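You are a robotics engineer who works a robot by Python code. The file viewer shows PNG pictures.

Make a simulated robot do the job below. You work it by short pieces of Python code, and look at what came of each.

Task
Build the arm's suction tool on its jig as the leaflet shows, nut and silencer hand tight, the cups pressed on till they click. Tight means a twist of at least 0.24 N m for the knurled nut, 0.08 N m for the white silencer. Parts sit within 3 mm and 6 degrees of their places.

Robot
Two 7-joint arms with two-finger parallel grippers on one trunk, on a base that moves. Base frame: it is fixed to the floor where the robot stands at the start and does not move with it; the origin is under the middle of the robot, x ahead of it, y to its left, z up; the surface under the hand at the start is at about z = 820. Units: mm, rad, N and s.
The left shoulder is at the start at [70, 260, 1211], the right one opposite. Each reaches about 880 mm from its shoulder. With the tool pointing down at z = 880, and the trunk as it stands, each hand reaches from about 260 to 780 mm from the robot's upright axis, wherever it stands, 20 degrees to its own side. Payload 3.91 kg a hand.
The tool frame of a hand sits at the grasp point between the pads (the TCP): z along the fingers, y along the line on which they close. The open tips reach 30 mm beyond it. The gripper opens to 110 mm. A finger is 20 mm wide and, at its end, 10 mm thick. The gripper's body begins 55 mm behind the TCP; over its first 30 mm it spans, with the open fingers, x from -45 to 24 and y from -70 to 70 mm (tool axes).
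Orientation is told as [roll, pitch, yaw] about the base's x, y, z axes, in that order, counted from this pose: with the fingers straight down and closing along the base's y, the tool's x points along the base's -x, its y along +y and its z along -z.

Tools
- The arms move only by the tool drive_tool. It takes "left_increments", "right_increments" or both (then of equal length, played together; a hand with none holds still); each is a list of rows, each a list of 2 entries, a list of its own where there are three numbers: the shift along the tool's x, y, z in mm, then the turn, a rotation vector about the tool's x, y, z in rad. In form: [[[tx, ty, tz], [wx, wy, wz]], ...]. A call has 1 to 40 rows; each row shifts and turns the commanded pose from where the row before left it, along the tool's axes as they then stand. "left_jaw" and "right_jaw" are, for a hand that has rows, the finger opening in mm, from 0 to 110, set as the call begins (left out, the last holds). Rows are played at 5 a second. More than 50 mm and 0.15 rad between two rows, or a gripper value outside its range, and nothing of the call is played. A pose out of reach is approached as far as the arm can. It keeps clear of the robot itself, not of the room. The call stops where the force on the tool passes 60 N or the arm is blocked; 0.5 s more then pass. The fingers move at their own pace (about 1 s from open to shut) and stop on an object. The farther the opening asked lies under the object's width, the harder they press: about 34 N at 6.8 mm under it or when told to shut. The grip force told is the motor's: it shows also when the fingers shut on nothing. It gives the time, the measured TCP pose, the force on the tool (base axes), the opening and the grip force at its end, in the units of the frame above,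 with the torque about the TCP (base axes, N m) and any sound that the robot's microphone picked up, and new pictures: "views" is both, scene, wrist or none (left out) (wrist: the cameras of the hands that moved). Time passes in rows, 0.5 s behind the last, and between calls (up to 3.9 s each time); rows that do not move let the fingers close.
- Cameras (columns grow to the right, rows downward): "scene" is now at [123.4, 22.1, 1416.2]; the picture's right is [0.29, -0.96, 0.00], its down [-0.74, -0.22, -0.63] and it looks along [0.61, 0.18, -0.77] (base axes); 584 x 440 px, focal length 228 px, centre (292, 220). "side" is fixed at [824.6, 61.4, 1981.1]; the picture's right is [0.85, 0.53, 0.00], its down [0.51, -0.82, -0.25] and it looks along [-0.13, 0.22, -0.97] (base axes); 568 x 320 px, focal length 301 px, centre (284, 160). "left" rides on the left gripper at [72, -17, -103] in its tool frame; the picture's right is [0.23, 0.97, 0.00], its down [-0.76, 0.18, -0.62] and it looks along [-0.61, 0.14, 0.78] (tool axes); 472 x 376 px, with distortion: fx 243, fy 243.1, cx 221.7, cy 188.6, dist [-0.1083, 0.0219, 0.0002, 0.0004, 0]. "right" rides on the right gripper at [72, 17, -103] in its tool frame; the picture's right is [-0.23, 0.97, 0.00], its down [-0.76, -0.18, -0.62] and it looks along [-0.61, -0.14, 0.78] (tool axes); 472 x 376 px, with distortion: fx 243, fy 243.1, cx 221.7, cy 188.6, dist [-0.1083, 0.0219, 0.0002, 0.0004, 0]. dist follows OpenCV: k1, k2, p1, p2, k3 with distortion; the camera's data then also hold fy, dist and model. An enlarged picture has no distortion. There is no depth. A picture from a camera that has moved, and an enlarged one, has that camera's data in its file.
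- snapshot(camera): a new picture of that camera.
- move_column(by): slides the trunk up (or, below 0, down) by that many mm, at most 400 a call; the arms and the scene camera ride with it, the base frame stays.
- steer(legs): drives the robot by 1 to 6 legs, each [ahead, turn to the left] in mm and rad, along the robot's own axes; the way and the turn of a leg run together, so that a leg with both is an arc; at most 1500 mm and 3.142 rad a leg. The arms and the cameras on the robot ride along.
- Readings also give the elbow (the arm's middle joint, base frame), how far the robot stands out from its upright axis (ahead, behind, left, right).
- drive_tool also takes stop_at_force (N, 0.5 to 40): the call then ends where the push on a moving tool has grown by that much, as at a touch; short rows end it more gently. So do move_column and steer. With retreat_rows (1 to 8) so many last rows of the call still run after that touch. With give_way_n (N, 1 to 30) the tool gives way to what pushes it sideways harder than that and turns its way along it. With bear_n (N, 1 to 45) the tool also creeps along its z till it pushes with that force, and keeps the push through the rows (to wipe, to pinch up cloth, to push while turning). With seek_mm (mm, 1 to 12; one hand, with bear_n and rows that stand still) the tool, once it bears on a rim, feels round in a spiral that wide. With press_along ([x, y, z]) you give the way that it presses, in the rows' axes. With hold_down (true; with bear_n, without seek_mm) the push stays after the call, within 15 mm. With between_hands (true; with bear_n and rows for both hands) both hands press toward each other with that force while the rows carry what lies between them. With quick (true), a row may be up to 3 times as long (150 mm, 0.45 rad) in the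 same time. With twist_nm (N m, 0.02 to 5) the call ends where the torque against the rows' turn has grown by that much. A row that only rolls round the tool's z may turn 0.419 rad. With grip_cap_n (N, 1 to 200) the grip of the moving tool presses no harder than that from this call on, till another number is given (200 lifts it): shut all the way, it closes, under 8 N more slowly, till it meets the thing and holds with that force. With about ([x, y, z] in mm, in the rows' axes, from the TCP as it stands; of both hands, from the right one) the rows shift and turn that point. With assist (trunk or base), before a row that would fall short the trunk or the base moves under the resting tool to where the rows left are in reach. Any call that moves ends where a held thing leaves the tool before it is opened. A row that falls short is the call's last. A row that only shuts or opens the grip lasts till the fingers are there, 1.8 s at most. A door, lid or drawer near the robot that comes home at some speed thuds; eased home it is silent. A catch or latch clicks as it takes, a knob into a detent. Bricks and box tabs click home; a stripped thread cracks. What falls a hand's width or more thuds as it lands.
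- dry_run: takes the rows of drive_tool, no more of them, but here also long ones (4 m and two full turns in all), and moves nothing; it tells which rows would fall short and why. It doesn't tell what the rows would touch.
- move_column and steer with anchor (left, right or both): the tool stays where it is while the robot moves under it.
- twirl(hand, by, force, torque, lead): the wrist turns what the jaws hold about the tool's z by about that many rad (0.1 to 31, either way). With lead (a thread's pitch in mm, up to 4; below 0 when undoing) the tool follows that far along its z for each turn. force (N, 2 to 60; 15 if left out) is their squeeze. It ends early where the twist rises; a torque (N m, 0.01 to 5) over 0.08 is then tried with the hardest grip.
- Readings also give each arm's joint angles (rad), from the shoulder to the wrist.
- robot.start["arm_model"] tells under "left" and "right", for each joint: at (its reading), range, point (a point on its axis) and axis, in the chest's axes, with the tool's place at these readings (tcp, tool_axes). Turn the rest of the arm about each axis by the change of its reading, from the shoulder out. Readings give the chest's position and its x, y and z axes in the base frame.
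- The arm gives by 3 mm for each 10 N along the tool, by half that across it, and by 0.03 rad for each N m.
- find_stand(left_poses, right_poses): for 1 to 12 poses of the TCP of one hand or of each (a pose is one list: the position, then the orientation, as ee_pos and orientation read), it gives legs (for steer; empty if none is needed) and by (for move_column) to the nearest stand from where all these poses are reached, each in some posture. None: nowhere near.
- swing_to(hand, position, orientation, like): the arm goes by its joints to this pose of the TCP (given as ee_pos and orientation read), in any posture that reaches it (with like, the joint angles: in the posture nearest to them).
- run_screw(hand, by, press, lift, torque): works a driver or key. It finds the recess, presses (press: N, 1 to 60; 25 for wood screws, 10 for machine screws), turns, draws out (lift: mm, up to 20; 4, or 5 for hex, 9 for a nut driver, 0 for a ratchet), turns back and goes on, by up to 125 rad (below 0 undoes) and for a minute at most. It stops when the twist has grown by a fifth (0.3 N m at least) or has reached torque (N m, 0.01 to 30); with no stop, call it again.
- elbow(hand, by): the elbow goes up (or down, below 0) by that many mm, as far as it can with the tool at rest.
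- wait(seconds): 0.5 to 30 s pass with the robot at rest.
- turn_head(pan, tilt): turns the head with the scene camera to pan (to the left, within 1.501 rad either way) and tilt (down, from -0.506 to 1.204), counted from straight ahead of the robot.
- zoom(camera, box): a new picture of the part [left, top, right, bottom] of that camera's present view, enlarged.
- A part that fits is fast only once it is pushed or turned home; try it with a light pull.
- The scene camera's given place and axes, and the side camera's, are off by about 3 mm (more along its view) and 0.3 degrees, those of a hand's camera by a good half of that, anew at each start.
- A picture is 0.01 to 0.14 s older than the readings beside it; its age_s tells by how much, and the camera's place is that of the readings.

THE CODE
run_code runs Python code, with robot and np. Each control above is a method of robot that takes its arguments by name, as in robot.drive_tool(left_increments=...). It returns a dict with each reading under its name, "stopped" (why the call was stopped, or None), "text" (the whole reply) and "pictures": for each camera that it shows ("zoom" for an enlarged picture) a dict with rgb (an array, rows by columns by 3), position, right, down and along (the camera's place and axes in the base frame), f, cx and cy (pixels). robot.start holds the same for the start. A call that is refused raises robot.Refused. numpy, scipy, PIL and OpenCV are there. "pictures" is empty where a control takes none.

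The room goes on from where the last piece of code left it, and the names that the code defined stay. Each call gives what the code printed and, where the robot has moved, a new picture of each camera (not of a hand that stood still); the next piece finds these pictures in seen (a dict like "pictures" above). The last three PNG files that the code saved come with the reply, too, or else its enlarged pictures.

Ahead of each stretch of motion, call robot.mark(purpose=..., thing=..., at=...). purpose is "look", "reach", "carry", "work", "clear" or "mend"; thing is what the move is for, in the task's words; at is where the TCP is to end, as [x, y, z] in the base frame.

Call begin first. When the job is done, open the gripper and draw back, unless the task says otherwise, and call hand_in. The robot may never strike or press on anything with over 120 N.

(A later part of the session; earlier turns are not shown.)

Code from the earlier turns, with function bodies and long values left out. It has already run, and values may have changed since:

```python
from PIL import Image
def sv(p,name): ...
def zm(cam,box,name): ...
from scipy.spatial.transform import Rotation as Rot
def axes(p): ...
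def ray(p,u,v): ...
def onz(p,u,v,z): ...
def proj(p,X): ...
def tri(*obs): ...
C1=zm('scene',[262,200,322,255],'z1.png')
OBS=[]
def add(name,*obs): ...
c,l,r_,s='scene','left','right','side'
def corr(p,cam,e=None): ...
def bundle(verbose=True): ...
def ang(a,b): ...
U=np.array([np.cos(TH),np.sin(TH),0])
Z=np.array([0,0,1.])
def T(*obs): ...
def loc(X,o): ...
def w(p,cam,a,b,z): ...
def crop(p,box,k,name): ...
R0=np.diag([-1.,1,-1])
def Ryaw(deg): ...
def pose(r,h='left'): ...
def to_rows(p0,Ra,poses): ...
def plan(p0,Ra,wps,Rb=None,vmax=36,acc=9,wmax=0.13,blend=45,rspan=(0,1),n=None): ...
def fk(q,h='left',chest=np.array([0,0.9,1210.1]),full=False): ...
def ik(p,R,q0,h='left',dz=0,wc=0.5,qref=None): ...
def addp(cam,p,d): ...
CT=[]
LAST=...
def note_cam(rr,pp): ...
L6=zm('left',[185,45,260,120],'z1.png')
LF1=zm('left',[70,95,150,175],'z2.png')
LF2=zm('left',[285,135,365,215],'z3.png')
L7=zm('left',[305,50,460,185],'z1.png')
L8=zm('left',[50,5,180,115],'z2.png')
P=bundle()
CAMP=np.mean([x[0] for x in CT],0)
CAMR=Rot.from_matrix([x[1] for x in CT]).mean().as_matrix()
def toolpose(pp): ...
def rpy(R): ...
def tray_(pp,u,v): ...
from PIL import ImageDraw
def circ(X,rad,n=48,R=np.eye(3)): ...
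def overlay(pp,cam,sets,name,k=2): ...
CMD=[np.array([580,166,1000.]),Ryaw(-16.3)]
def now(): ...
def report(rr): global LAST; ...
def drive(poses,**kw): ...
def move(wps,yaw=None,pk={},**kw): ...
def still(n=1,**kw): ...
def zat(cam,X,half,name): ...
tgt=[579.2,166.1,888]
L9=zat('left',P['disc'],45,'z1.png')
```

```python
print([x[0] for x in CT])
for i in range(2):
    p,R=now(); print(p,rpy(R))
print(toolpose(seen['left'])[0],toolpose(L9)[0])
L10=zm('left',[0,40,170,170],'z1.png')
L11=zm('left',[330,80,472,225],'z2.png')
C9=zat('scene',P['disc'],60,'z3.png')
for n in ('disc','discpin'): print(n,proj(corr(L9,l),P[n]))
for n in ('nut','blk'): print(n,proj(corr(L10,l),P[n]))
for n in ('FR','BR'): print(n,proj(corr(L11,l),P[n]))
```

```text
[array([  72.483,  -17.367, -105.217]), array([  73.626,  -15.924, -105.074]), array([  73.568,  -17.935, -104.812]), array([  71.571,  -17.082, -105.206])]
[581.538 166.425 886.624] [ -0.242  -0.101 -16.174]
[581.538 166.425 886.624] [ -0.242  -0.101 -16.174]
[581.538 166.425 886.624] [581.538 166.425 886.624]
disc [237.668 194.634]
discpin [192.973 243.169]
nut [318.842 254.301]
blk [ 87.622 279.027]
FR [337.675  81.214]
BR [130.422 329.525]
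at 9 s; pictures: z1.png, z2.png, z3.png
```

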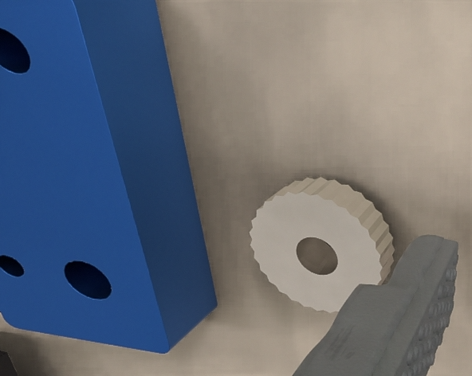

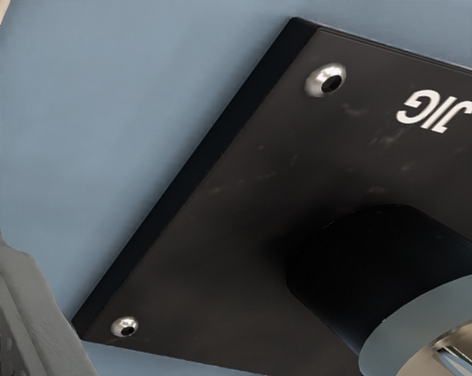

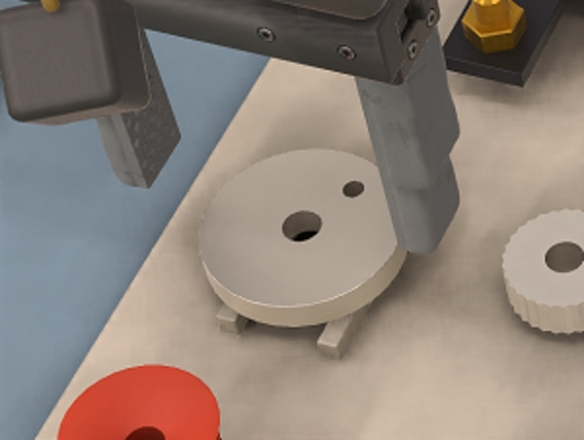

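```python
addp(l,L9,dict(disc=(233.5,196),discpin=(190,244),tipA=(403,222),tipB=(373,289)))
addp(l,L10,dict(nut=(316,256),blk=(88,279.5),blkpin=(10,266)))
addp(l,L11,dict(FR=(332,84),BR=(128,330)))
addp(c,C9,dict(disc=(302,226),discpin=(353,188.5),nut=(564,257),tipA=(148,188),tipB=(182,143)))
P=bundle()
CAMP=np.mean([x[0] for x in CT],0)
p,R=toolpose(L9)
for n in ('tipA','tipB','disc','discpin'): print(n,R.T@(P[n]-p))
for pp,uv,y in [(LF1,(345,93),-55),(LF1,(345,228),-55),(LF2,(170,84),55),(LF2,(110,196),55),(L9,(84,151),-36),(L9,(403,222),36)]:
    o,d=tray_(pp,*uv); print(o,o+d*(30-o[2])/d[2])
overlay(L9,l,[circ(P['disc'],28),circ(P['disc']-8*Z,28),circ(P['disc'],5.5,16),circ(P['disc']-8*Z,5.5,16)],'z1.png')
```

```text
scene [-1.34   2.188 -2.919] [-0.059  0.265 -0.   ]
side [-1.858 -1.409  1.125] [ 0.055 -0.033  0.162]
left [-0.302 -0.134  2.434] [-0.238 -0.139 -0.219]
right [ 0.405  0.267 -3.663] [-0.143 -0.001  0.   ]
BL [693.134 396.072 835.386] [1.  0.9 1.5] [0.5 0.3 0.5 0.7 1. ]
BR [660.373 284.951 834.785] [0.9 0.8 1.4] [0.3 0.6 0.8 0.3 0.  0.7 1.  0.4]
FL [601.228 423.585 834.455] [0.9 0.9 1.5] [1.  0.6 0.2 1.1 0.5 1. ]
FR [568.497 312.168 834.428] [0.8 0.8 1.4] [0.3 1.  0.6 2.  1.  0.4 1.3 2. ]
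bFL [735.117  93.661 864.25 ] [0.9 0.9 1.5] [1.1 0.4 1.2 1.3]
bFR [690.817 -59.389 864.199] [0.9 0.9 1.5] [0.7 0.9 0.2]
bNL [649.281 119.234 864.229] [0.9 0.8 1.5] [0.8 0.9 1.2]
bNR [605.12  -33.894 863.119] [0.9 0.8 1.5] [0.5 1.2 1. ]
blk [567.551  35.455 854.148] [0.7 0.7 1.4] [0.3 0.2 0.3 0.6 0.4 0.2]
blkpin [562.761  18.025 854.126] [0.7 0.7 1.4] [0.5 0.3 0.4 0.5 0.9 0.7]
blkport [517.539  49.392 853.9  ] [0.7 0.7 1.4] [0.2 0.1 0.5 0.3 0.4]
disc [579.536 165.419 844.044] [0.8 0.7 1.4] [0.5 0.2 0.4 0.1 0.7 1.8 1.4 0.8]
discpin [592.635 153.151 844.247] [0.8 0.7 1.4] [0.4 0.7 0.1 0.6 0.2 1.7 0.7 0.8]
flange [630.124 354.182 882.669] [0.9 0.8 1.5] [0.7 0.5 0.8]
green1 [478.971 123.079 856.932] [0.7 0.6 1.4] [0.3 0.2 0.7 0.4]
green2 [439.29  -11.143 857.348] [0.7 0.6 1.6] [0.4 0.5 0.2]
nut [567.663  92.127 845.509] [0.7 0.7 1.4] [0.3 0.6 0.4 0.3 1.3 0.6 0.7]
pintop [625.351 337.031 922.652] [0.9 0.8 1.4] [0.4 1.6 0.9 0.5 0.4 0.8]
pl [669.643  29.953 846.95 ] [0.8 0.8 1.5] [0.5 0.3 0.3 0.2]
plpin [664.716  12.78  846.964] [0.8 0.8 1.5] [0.3 0.2 0.3 0.1]
red1 [498.957 190.092 856.786] [0.7 0.7 1.4] [0.5 0.4 0.4 0.2 0.1]
red2 [459.148  55.994 857.271] [0.7 0.6 1.5] [0.2 0.3 0.2]
sil [519.609 -39.923 878.947] [0.7 0.7 1.5] [0.6 0.7 0.4]
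studtop [629.92  354.086 940.263] [0.9 0.8 1.4] [0.8 1.  1.2 1.2 2.  1.5]
tipA [579.795 203.692 860.215] [1.2 0.9 2. ] [0.3 0.4]
tipB [603.203 200.361 852.064] [2.1 1.  2.9] [1.7 1.9]
tipA [11.687 35.416 26.195]
tipB [-11.708  38.771  34.374]
disc [ 1.304 -1.346 42.54 ]
discpin [-14.694  -9.481  42.399]
[  71.371  -17.052 -103.088] [ 10.087 -56.069  30.   ]
[  71.371  -17.052 -103.088] [ -9.468 -56.126  30.   ]
[  71.371  -17.052 -103.088] [ 9.756 55.826 30.   ]
[  71.371  -17.052 -103.088] [-9.835 55.863 30.   ]
[  71.371  -17.052 -103.088] [ 10.136 -36.919  30.   ]
[  71.371  -17.052 -103.088] [ 9.887 36.91  30.   ]
at 9 s; pictures: z1.png
```

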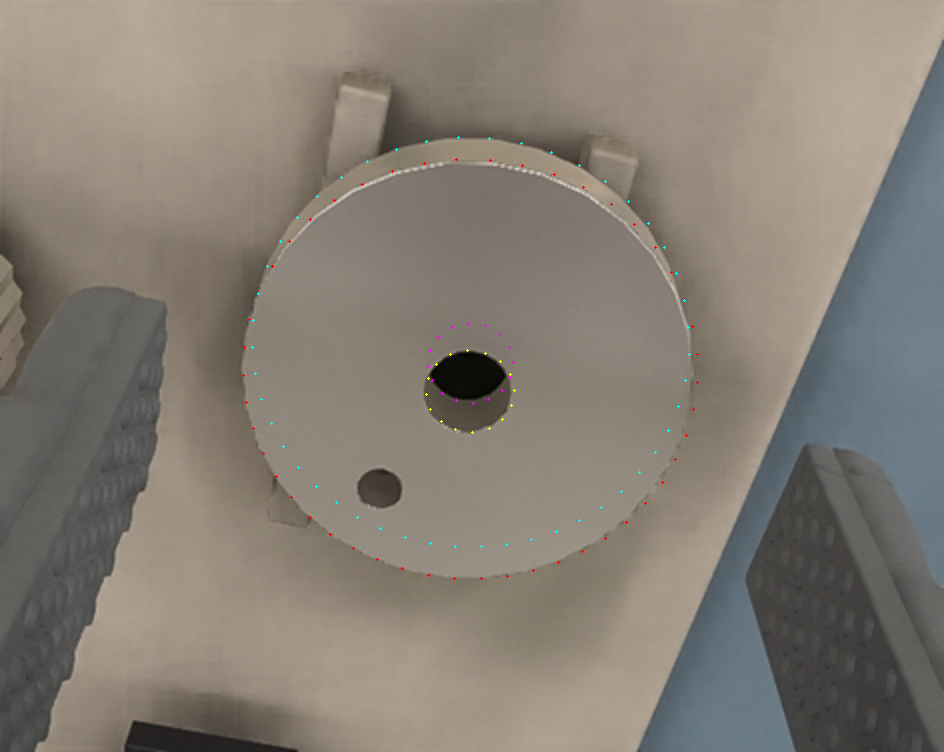

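```python
OBS[:]=[o for o in OBS if not o[0].startswith('tip')]
def intool(pp,uv,z):
    o,d=tray_(pp,*uv); return o+d*(z-o[2])/d[2]
dt=intool(L9,(233.5,196),42.5); print(dt)
p,R=toolpose(L9)
move([CMD[0]+R@(dt-[0,0,23])])
still(1,left_jaw=0)
L12=zm('left',[150,90,300,215],'z1.png')
C10=zat('scene',P['disc'],60,'z3.png')
```

```text
[ 1.216 -1.687 42.5  ]
time: 10.2 | left_ee_pos: [578.3, 164.0, 868.2] | left_wrist_force: [-0.6, -0.3, 0.3] | left_torque: [0.01, -0.02, 0.0] | left_finger_gap: 72.0 | left_grasp_force: 0.1 | left_joint angles: [1.716, 0.709, -2.112, 1.782, -1.11, 0.019, 2.623] | left joints allow a turn about the tool's z of: [5.76, -0.349] | chest position: [-0.4, 0.4, 1210.1]
   cam-pose [578.41 164.87 868.68] [ -0.16  -0.01 -16.22] cmd [577.57 164.73 868.51] [  0.    0.  -16.3]
time: 11.3 | left_ee_pos: [578.5, 164.0, 868.1] | left_wrist_force: [-0.4, 0.2, -0.1] | left_mean force: [-0.1, 0.28, 0.64] | left_torque: [-0.02, -0.02, 0.01] | left_finger_gap: 55.2 | left_grasp_force: 34.1 | left_joint angles: [1.716, 0.709, -2.112, 1.78, -1.11, 0.021, 2.621] | left joints allow a turn about the tool's z of: [5.76, -0.349] | chest position: [-0.5, 0.4, 1210.1]
   cam-pose [578.73 164.79 868.5 ] [ -0.16  -0.02 -16.21] cmd [577.57 164.73 868.51] [  0.    0.  -16.3]
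at 11 s; pictures: scene, left, side, z1.png, z3.png
```

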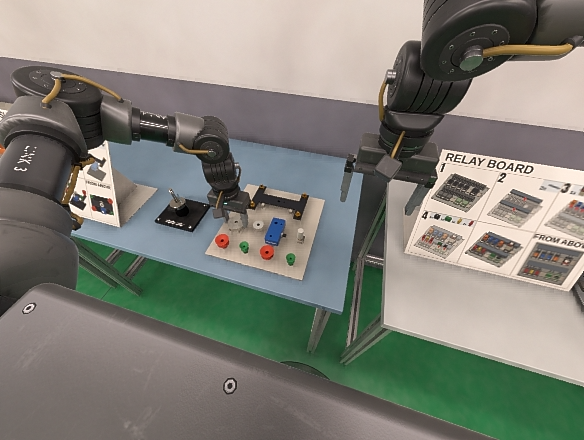

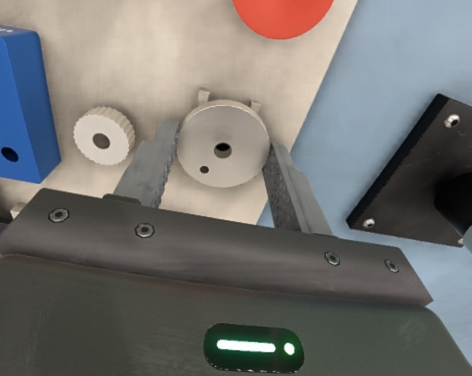

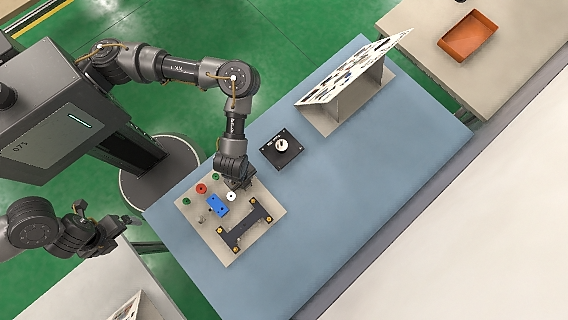

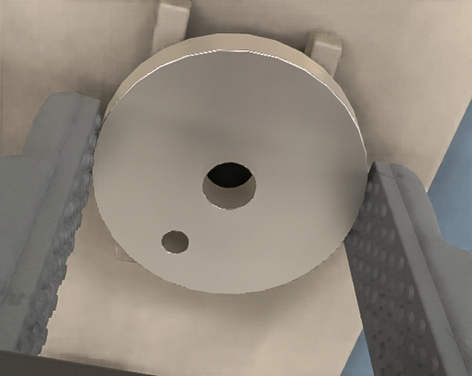

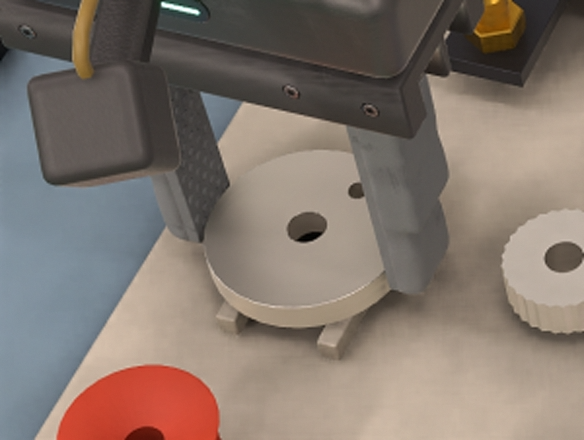

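```python
h1=intool(L12,(229.3,185.5),24.4); h2=intool(L12,(175,241.7),24.4); print(h1,h2,np.linalg.norm(h2-h1))
print(ang('studtop','pintop'),ang('FR','FL'),ang('FR','BR'))
PINANG=-106.1
def yaw_for(h1,h2):
    d=R0@(h2-h1); return PINANG-np.degrees(np.arctan2(d[1],d[0]))
yw=yaw_for(h1,h2); print(yw)
STUD=P['studtop'].copy()
tgt=STUD-Ryaw(yw)@h1; tgt[2]=983
robot.mark(purpose='carry',thing='spacer disc',at=[float(tgt[0]),float(tgt[1]),915])
move([CMD[0]+[0,0,70],[tgt[0]-8,tgt[1]-35,998],tgt],yaw=yw,pk=dict(rspan=(.1,1)))
L13=zm('left',[120,40,330,215],'z1.png')
C11=zat('scene',STUD,55,'z3.png')
for n in ('FR','BR','FL','BL'): print(n,proj(corr(L13,l),P[n]))
```

```text
[ 0.46  -0.268 24.4  ] [-15.636  -8.474  24.4  ] 18.067157433969175
(np.float64(-105.0), np.float64(17.66)) (np.float64(73.63), np.float64(116.13)) (np.float64(-16.5), np.float64(95.82))
-79.08757102006139
time: 14.5 | left_ee_pos: [630.8, 353.9, 982.3] | left_wrist_force: [-0.1, -0.3, 0.5] | left_torque: [0.0, 0.03, 0.01] | left_finger_gap: 55.2 | left_grasp_force: 33.9 | left_joint angles: [2.094, 0.993, -2.321, 1.564, -1.274, 0.278, 0.986] | left joints allow a turn about the tool's z of: [4.014, -2.094] | chest position: [-0.3, 0.7, 1210.8]
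   cam-pose [630.78 354.04 983.13] [  0.04   0.01 -79.12] cmd [630.27 353.68 983.  ] [  0.     0.   -79.09]
FR [ 85.407 143.471]
BR [228.856 250.825]
FL [235.208 -81.335]
BL [388.036  89.528]
at 15 s; pictures: scene, left, side, z1.png, z3.png
```

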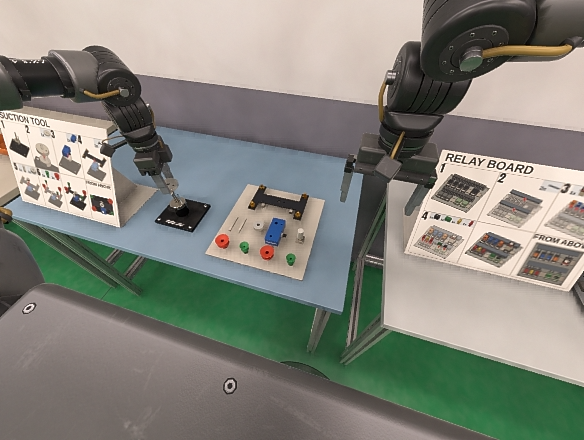

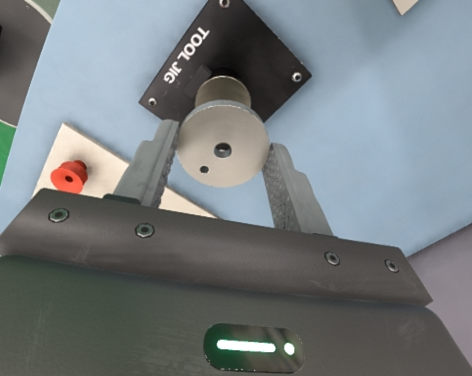

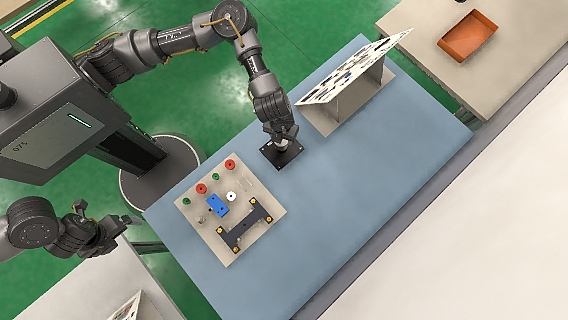

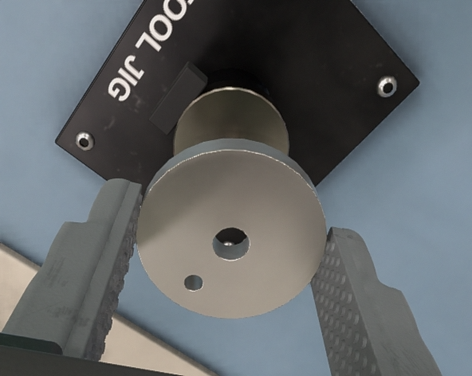

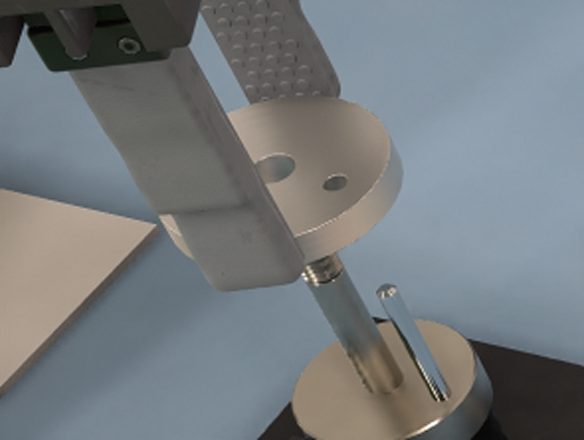

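```python
L14=zm('left',[175,60,270,135],'z1.png')
L15=zm('left',[135,0,315,125],'z2.png')
p,R=toolpose(L14)
FLZ=P['flange'][2]
fl=np.r_[STUD[:2],FLZ]
overlay(L14,l,[circ(fl,24),circ(fl-10*Z,24),circ(p+R@h1,28)],'z1.png')
overlay(L15,l,[np.array([P[n] for n in ('FR','FL','BL')])],'z2.png')
overlay(C11,c,[circ(fl,24),circ(fl,5,16),circ(STUD-15*Z,5,16),circ(P['pintop'],2.5,8),circ(p+R@h1,28),circ(p+R@h1,5.5,16),circ(p+R@h2,3,12)],'z3.png')
```

```text
at 15 s; pictures: z1.png, z2.png, z3.png
```

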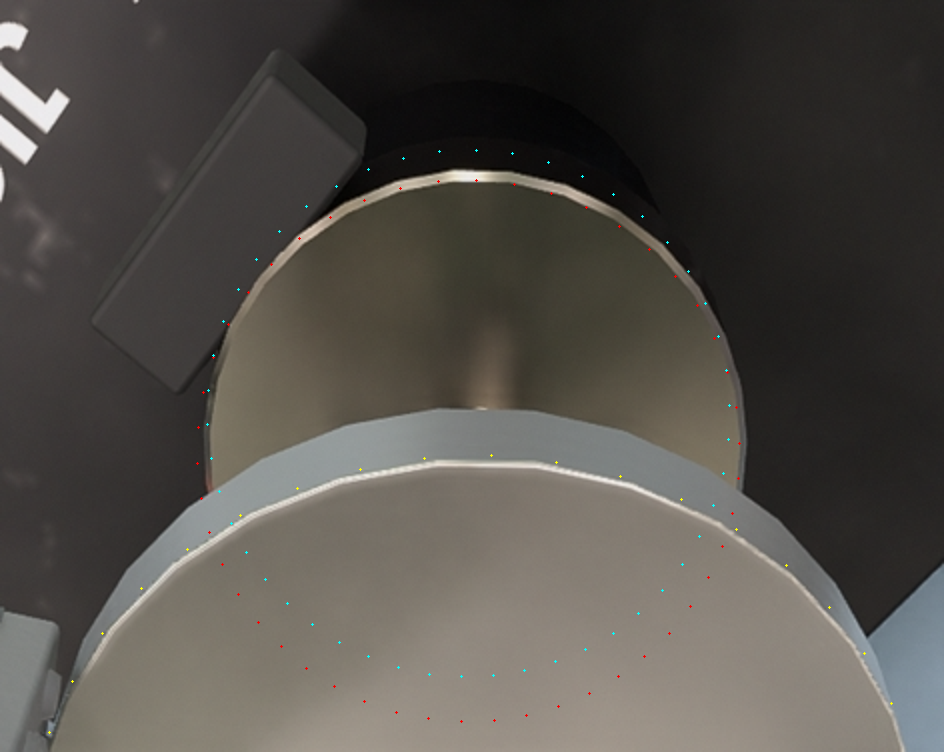

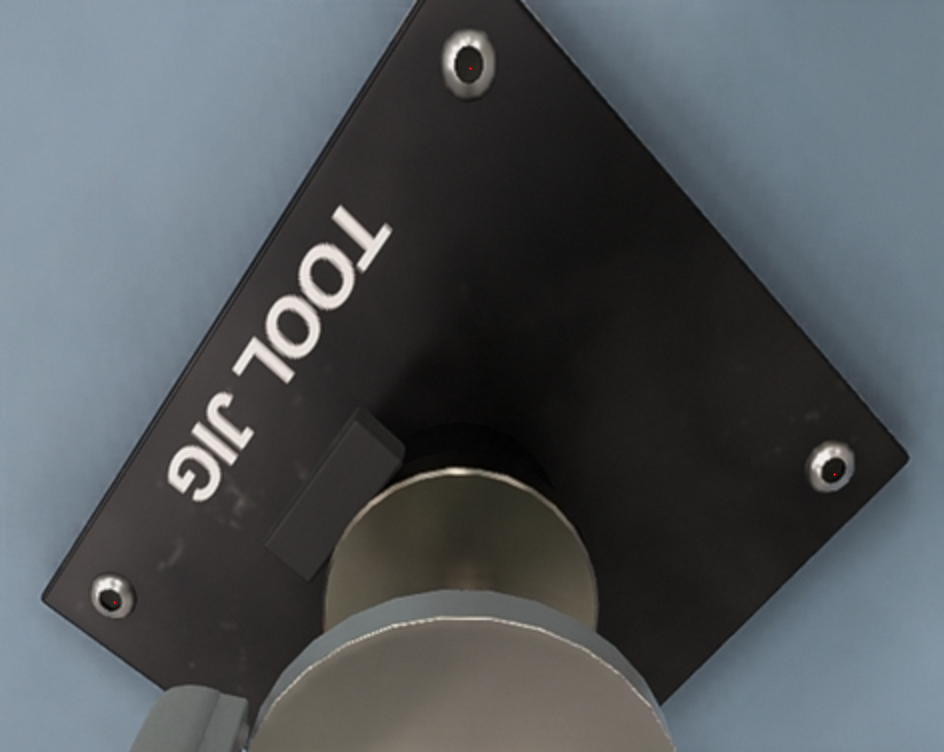

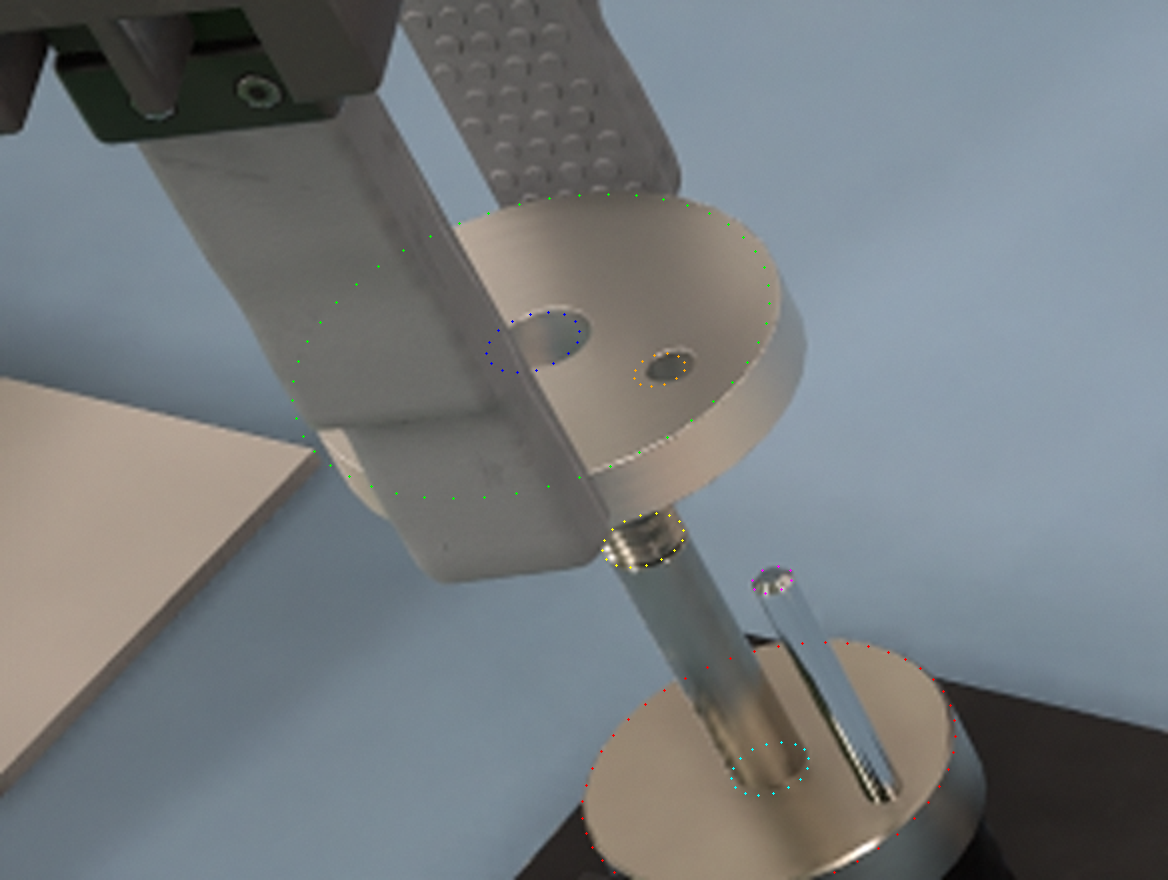

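```python
def descend(dxy,zend,step=4.,first=3.,R=None,**kw):
    R=CMD[1] if R is None else R
    a=CMD[0]+[dxy[0],dxy[1],-first]; n=int(np.ceil((a[2]-zend)/step))
    return drive([(np.r_[a[:2],z],R) for z in np.linspace(a[2],zend,n+1)],**kw)
rr=descend((-1.0,0.6),913.5,stop_at_force=7)
print(rr['stopped'])
L16=zm('left',[150,90,300,215],'z1.png')
C12=zat('scene',STUD-20*Z,60,'z3.png')
```

```text
time: 18.6 | left_ee_pos: [631.0, 354.6, 915.7] | left_wrist_force: [-0.3, 2.1, 4.9] | left_torque: [-0.03, 0.07, -0.06] | left_finger_gap: 55.2 | left_grasp_force: 34.4 | left_joint angles: [1.878, 1.018, -2.21, 1.527, -1.206, 0.175, 0.967] | left joints allow a turn about the tool's z of: [4.014, -2.094] | chest position: [0.2, -0.4, 1210.2]
   cam-pose [629.6  353.72 915.86] [ -0.09   0.03 -79.15] cmd [629.27 354.28 913.5 ] [  0.     0.   -79.09]
None
at 19 s; pictures: scene, left, side, z1.png, z3.png
```

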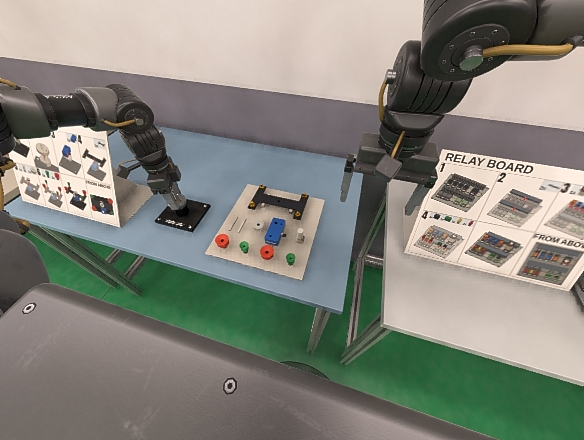

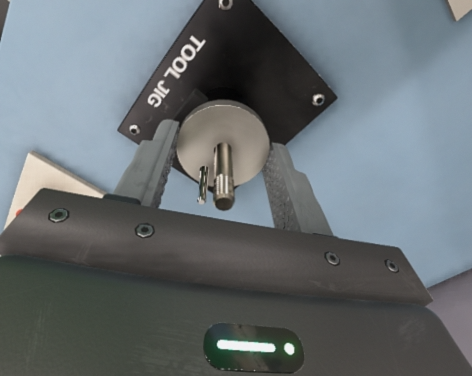

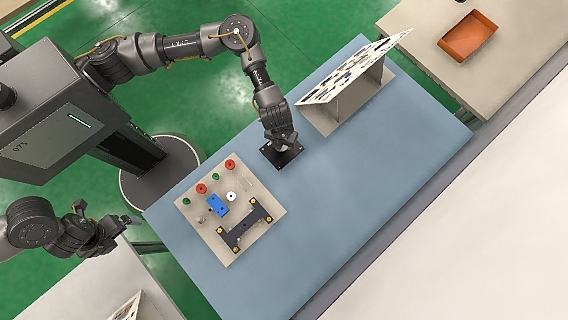

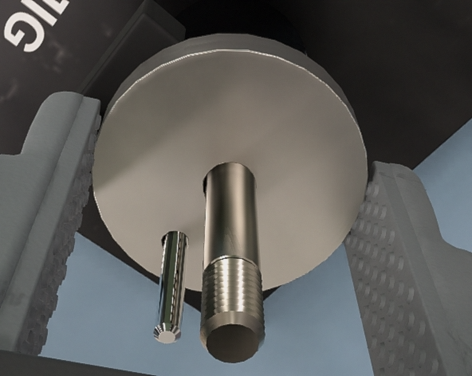

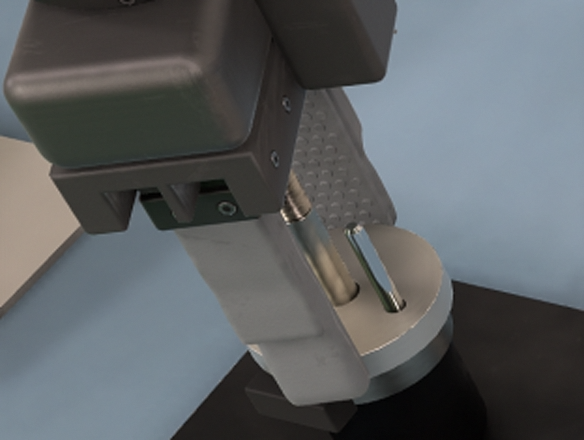

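```python
print(onz(corr(L16,l),232,344,STUD[2]),onz(corr(L16,l),166.5,337,P['pintop'][2]))
def unit(deg): return np.array([np.cos(np.radians(deg)),np.sin(np.radians(deg)),0])
yb=float(ang('blkport','blk')[0]); print(yb)
g=P['blk']-7*unit(yb)-5.3*unit(yb+90)
poses=[(CMD[0]+[0,0,1.5],CMD[1])]+plan(CMD[0]+[0,0,1.5],CMD[1],[np.r_[CMD[0][:2],1010],np.r_[g[:2],960],np.r_[g[:2],897]],Ryaw(yb),rspan=(.25,.95),blend=35)
dr=robot.dry_run(left_increments=to_rows(*CMD,poses)); print(len(poses),dr['text'])
if 'fall short' not in dr['text'] or 'no row' in dr['text']:
    robot.mark(purpose='reach',thing='blue vacuum block',at=[float(g[0]),float(g[1]),868])
    drive(poses,left_jaw=66)
    L17=zm('left',[130,20,310,180],'z1.png')
    C13=zat('scene',STUD-30*Z,50,'z3.png')
    for n in ('blk','blkpin','blkport'): print(n,proj(corr(L17,l),P[n]))
```

```text
[629.254 355.218 940.263] [624.38  337.278 922.652]
-15.57
20 every row is in reach
time: 22.8 | left_ee_pos: [560.7, 33.0, 896.9] | left_wrist_force: [-0.3, -0.3, 0.9] | left_torque: [-0.01, 0.02, 0.02] | left_finger_gap: 66.1 | left_grasp_force: 0.0 | left_joint angles: [1.714, 0.412, -1.998, 1.712, -1.185, 0.084, 2.871] | left joints allow a turn about the tool's z of: [5.934, -0.175] | chest position: [0.0, 0.7, 1210.8]
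   cam-pose [561.26  32.99 897.55] [ -0.15   0.1  -15.72] cmd [559.39  32.23 897.  ] [  0.     0.   -15.57]
blk [252.369 299.772]
blkpin [194.647 287.791]
blkport [302.086 118.491]
at 23 s; pictures: scene, left, side, z1.png, z3.png
```

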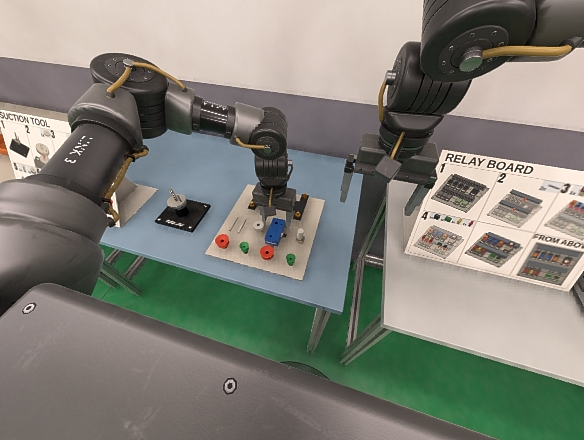

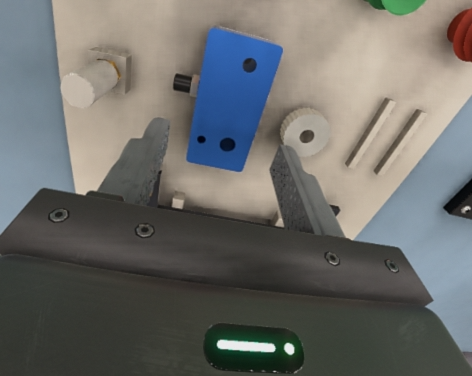

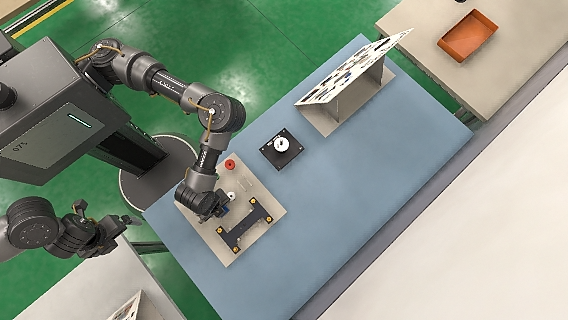

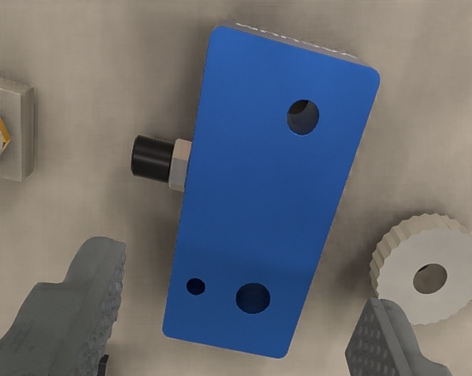

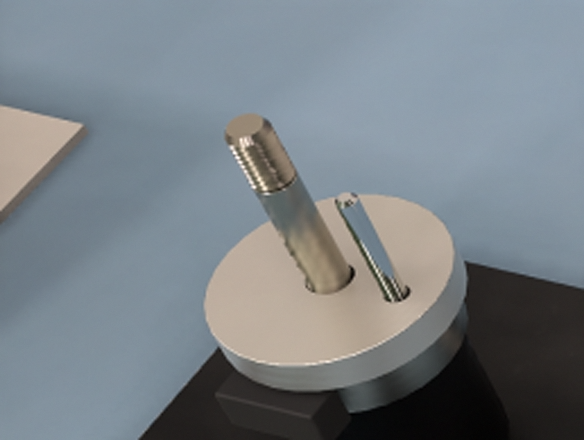

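```python
LS=zm('left',[50,35,145,115],'z2.png')
p,R=toolpose(L17); zt=p[2]-854.1
E=np.array([intool(L17,uv,zt) for uv in [(207,50),(164.5,320),(378,92),(291,342)]]); print(E)
hb=intool(L17,(253,298.5),zt); print(hb,intool(L17,(303,117),zt),intool(L17,(183,191),zt+12))
print('nut',onz(corr(L17,l),430,278,P['nut'][2]))
off=np.array([hb[0]+7,E[:,1].mean(),p[2]-868])
print(off)
move([(CMD[0]+p)/2+R@off],left_jaw=58)
still(1,left_jaw=0)
L18=zm('left',[130,30,320,200],'z1.png')
```

```text
[[ 55.231 -21.802  43.45 ]
 [-18.909 -21.229  43.45 ]
 [ 56.262  20.191  43.45 ]
 [-17.616  20.244  43.45 ]]
[-5.028  4.285 43.45 ] [46.873  4.14  43.45 ] [ 18.141 -22.43   55.45 ]
nut [566.816  91.959 845.509]
[ 1.972 -0.649 29.55 ]
time: 23.9 | left_ee_pos: [559.8, 32.4, 867.5] | left_wrist_force: [-0.1, 0.3, 0.3] | left_torque: [-0.01, -0.02, -0.02] | left_finger_gap: 58.1 | left_grasp_force: 0.0 | left_joint angles: [1.655, 0.403, -2.011, 1.682, -1.157, 0.037, 2.852] | left joints allow a turn about the tool's z of: [5.934, -0.175] | chest position: [0.0, 0.5, 1210.8]
   cam-pose [559.63  33.21 869.26] [ -0.16   0.17 -15.72] cmd [558.18  32.46 867.73] [  0.     0.   -15.57]
time: 25.1 | left_ee_pos: [559.5, 32.6, 867.2] | left_wrist_force: [0.4, 0.5, 0.2] | left_mean force: [0.48, 0.14, 0.66] | left_torque: [-0.04, -0.09, 0.03] | left_finger_gap: 41.4 | left_grasp_force: 34.2 | left_joint angles: [1.653, 0.403, -2.009, 1.682, -1.159, 0.035, 2.857] | left joints allow a turn about the tool's z of: [5.934, -0.175] | chest position: [-0.1, 0.4, 1210.8]
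   cam-pose [558.58  32.89 866.7 ] [ -0.07   0.23 -15.5 ] cmd [558.18  32.46 867.73] [  0.     0.   -15.57]
at 25 s; pictures: scene, left, side, z2.png, z1.png
```

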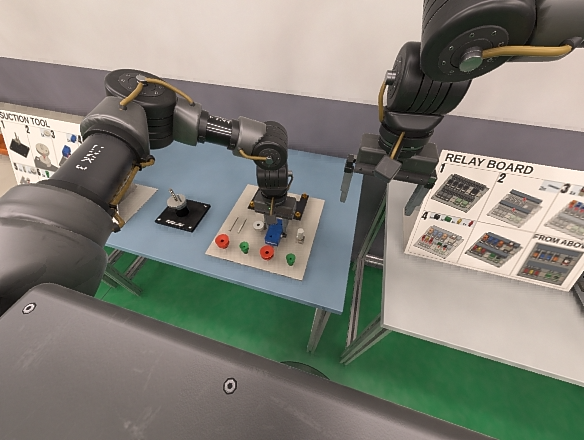

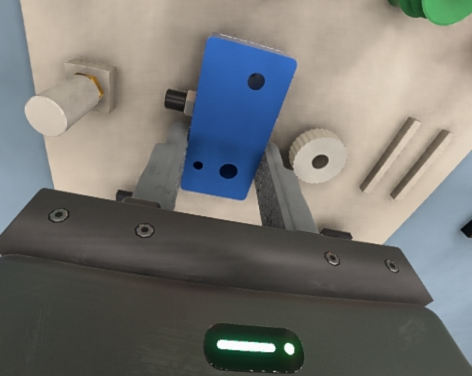

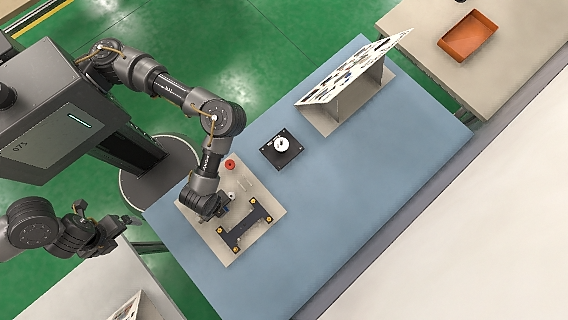

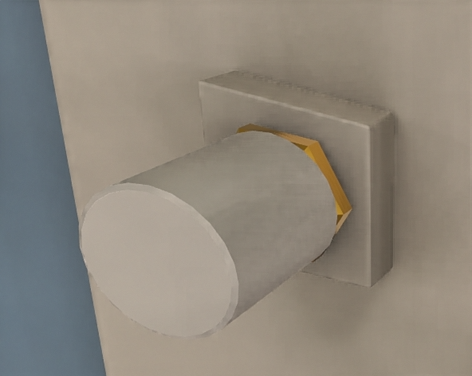

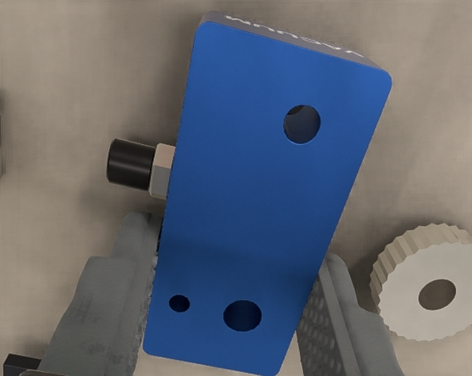

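```python
for zt in (12,13,14):
    b1=intool(L18,(242.3,316),zt); b2=intool(L18,(179.5,303.3),zt); b3=intool(L18,(301.7,124),zt)
    print(zt,b1,b2,b3,np.linalg.norm(b2-b1),np.linalg.norm(b3-b1),intool(L18,(192,50),zt)[1],intool(L18,(386,100),zt)[1])
zt=13.4
b1=intool(L18,(242.3,316),zt); b2=intool(L18,(179.5,303.3),zt); b3=intool(L18,(301.7,124),zt)
JY=-16.3
d=R0@(b1-b3); yw=JY-np.degrees(np.arctan2(d[1],d[0])); print(yw)
CMD[0]=CMD[0]+[1.05,0.3,-0.3]   # book-keeping only: mean offset of the readings
STUD=np.array([630.3,354.8,940.6])
tgt=STUD-Ryaw(yw)@b1; tgt[2]=STUD[2]+zt+27+9
robot.mark(purpose='carry',thing='blue vacuum block',at=[float(tgt[0]),float(tgt[1]),931])
move([CMD[0]+[0,0,85],[tgt[0]-8,tgt[1]-45,tgt[2]+16],tgt],yaw=yw)
L19=zm('left',[120,20,340,200],'z1.png')
C14=zat('scene',STUD,60,'z3.png')
```

```text
12 [-5.229  4.285 12.   ] [ -5.106 -13.282  12.   ] [46.022  4.484 12.   ] 17.566731972780243 51.25086683674409 -20.910473060850258 20.07186179473355
13 [-5.894  4.47  13.   ] [ -5.771 -13.249  13.   ] [45.801  4.671 13.   ] 17.719369117244668 51.69618506539404 -20.94399908638054 20.394430834326023
14 [-6.56   4.656 14.   ] [ -6.435 -13.216  14.   ] [45.581  4.858 14.   ] 17.872006261709092 52.141503294044 -20.977525111910822 20.716999873918496
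-16.077148343831556
time: 29.5 | left_ee_pos: [621.9, 352.7, 990.5] | left_wrist_force: [-0.1, 0.2, -2.4] | left_torque: [-0.03, -0.03, 0.04] | left_finger_gap: 41.4 | left_grasp_force: 33.9 | left_joint angles: [2.087, 1.025, -2.251, 1.599, -1.34, 0.253, 2.093] | left joints allow a turn about the tool's z of: [5.061, -0.873] | chest position: [0.3, 0.7, 1210.3]
   cam-pose [621.82 353.49 990.02] [  0.01   0.16 -16.04] cmd [623.12 352.14 990.  ] [  0.     0.   -16.08]
at 30 s; pictures: scene, left, side, z1.png, z3.png
```

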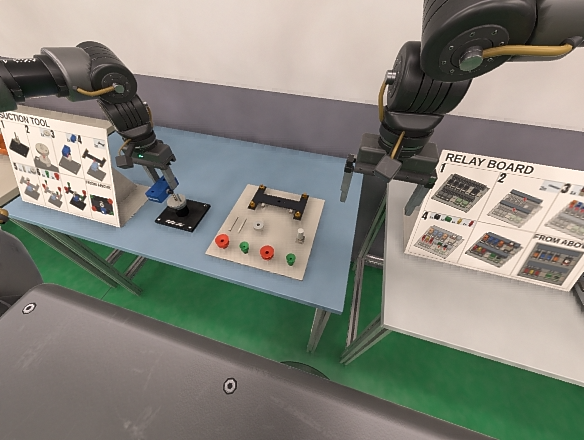

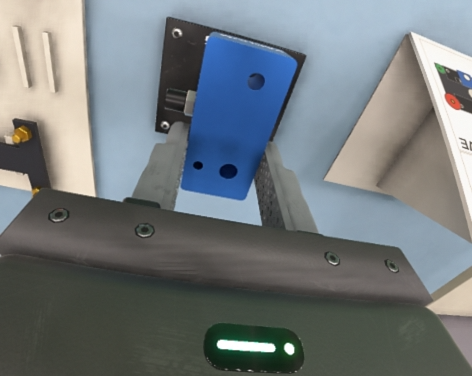

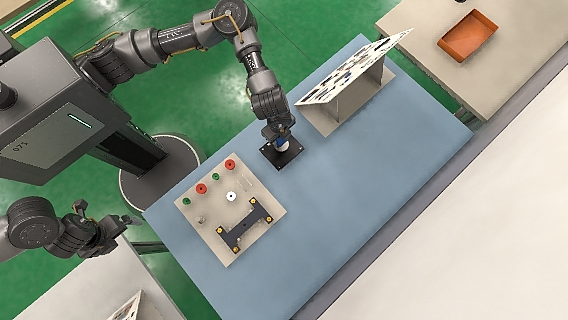

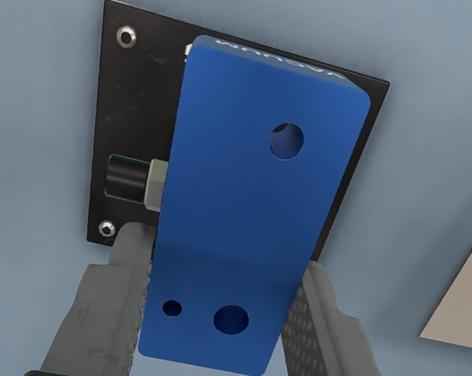

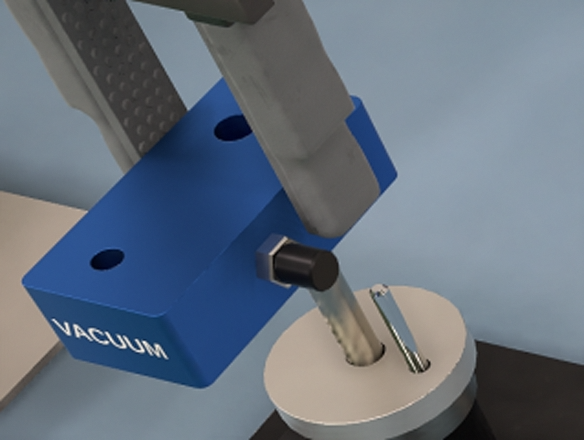

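```python
zt=14.2
b1=intool(L19,(231,320),zt); b2=intool(L19,(172.3,308.3),zt); b3=intool(L19,(286.3,141),zt); print(b1,b2,b3)
p,R=toolpose(L19)
L20=zm('left',[140,15,215,140],'z2.png')
for n,uv in (('FR',(126.5,37)),('BR',(107.5,229.5))): print(n,onz(corr(L19,l),*uv,P[n][2])-P[n])
for n,uv in (('FR',(55.5,299)),('FL',(234,32)),('BL',(416,234))): print('earlier',n,onz(corr(L15,l),*uv,P[n][2])-P[n])
print('hole',p+R@b1,p+R@b2)
DZ=891.0
PIN=STUD+18*unit(JY-90); PIN[2]=923
overlay(C14,c,[circ(np.r_[STUD[:2],DZ],28),circ(np.r_[STUD[:2],DZ],5,16),circ(STUD-28*Z,5,16),circ(PIN,2.5,8),circ(p+R@b1,5.5,16),circ(p+R@b3,4.5,16)],'z3.png')
overlay(L20,l,[circ(P['FR'],2.5,12),circ(P['BR'],2.5,12)],'z2.png')
```

```text
[-6.728  4.774 14.2  ] [ -6.661 -13.175  14.2  ] [45.529  4.941 14.2  ]
FR [-0.735  0.853  0.   ]
BR [-0.823  1.2    0.   ]
earlier FR [-0.797  0.655  0.   ]
earlier FL [-0.538  0.269  0.   ]
earlier BL [-0.987  0.78   0.   ]
hole [629.565 356.23  975.804] [624.54  338.998 975.8  ]
at 30 s; pictures: z3.png, z2.png
```

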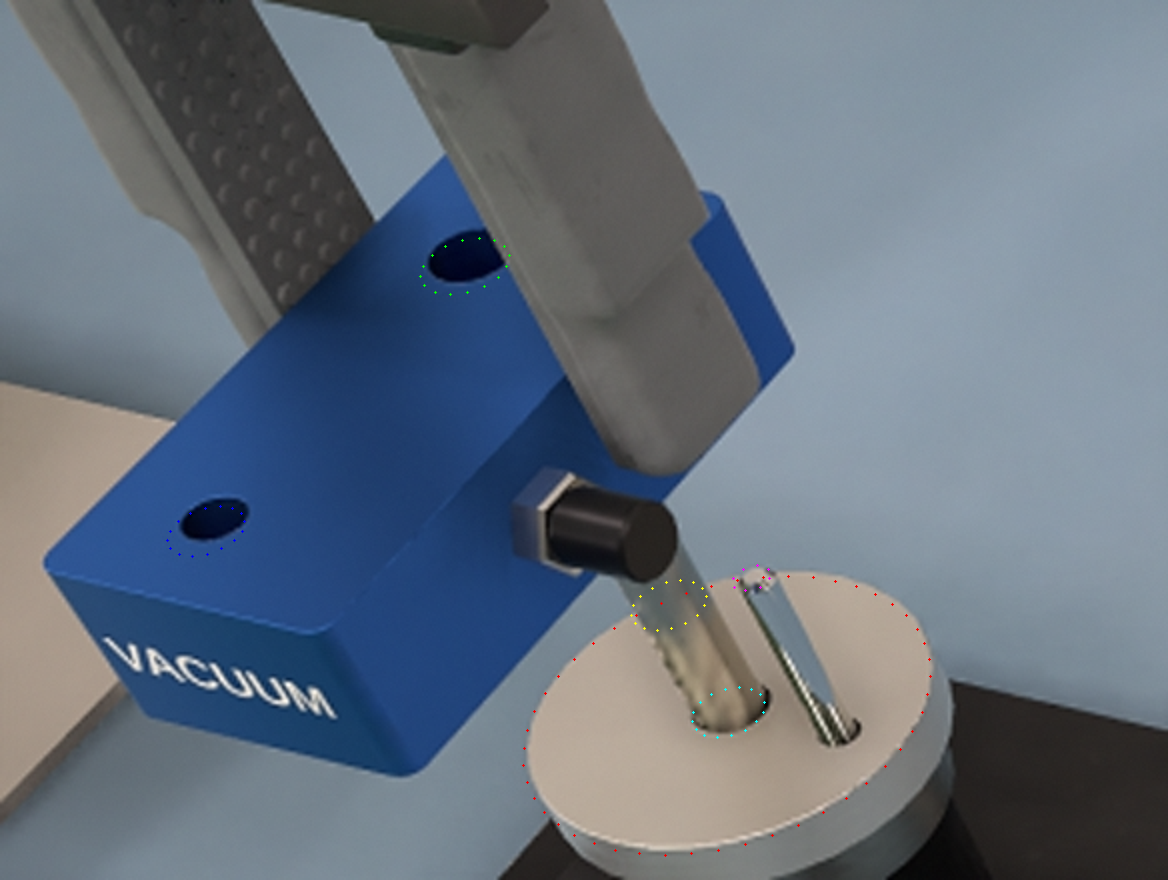

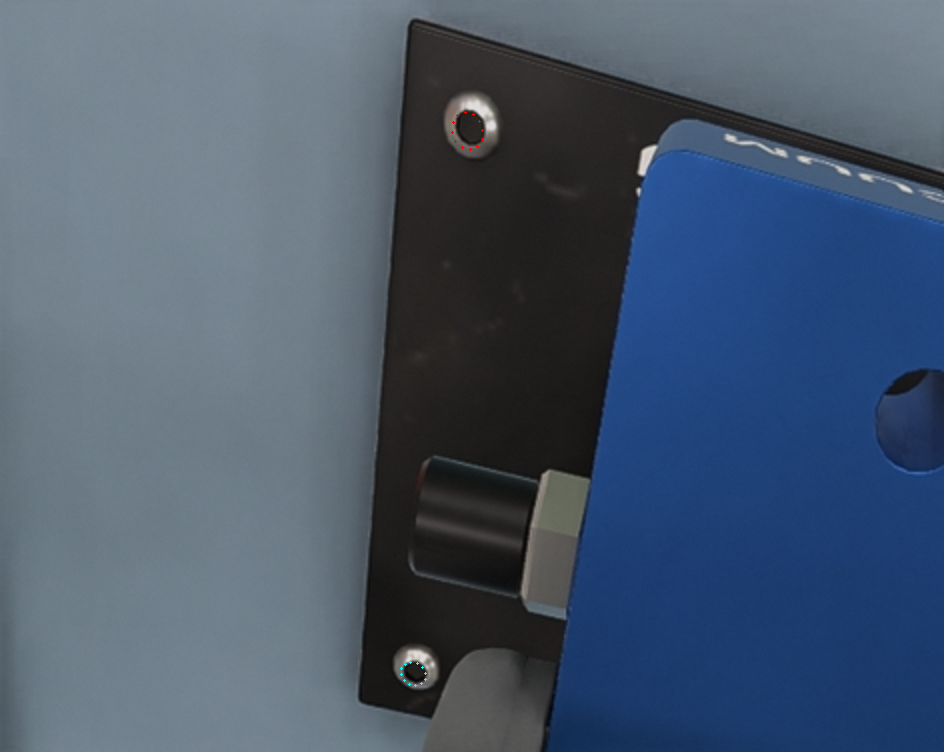

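```python
rr=descend((0.45,-0.85),929,stop_at_force=9)
print(rr['stopped'])
L21=zm('left',[130,30,320,225],'z1.png')
C15=zat('scene',STUD-25*Z-15*U,60,'z3.png')
```

```text
time: 33.5 | left_ee_pos: [622.5, 352.2, 932.2] | left_wrist_force: [-2.8, 1.5, -2.3] | left_torque: [0.01, 0.01, -0.04] | left_finger_gap: 41.4 | left_grasp_force: 33.9 | left_joint angles: [1.939, 1.026, -2.238, 1.58, -1.227, 0.187, 2.1] | left joints allow a turn about the tool's z of: [5.061, -0.873] | chest position: [-0.4, -0.7, 1210.1] | stopped in row 16 (left hand): the force on the tool changed by as much as was asked; the commanded pose now lies on the row's line, as far along as the tool got
   cam-pose [622.94 352.02 932.26] [  0.1    0.23 -16.1 ] cmd [623.57 351.29 929.  ] [  0.     0.   -16.08]
stopped in row 16 (left hand): the force on the tool changed by as much as was asked; the commanded pose now lies on the row's line, as far along as the tool got
at 33 s; pictures: scene, left, side, z1.png, z3.png
```

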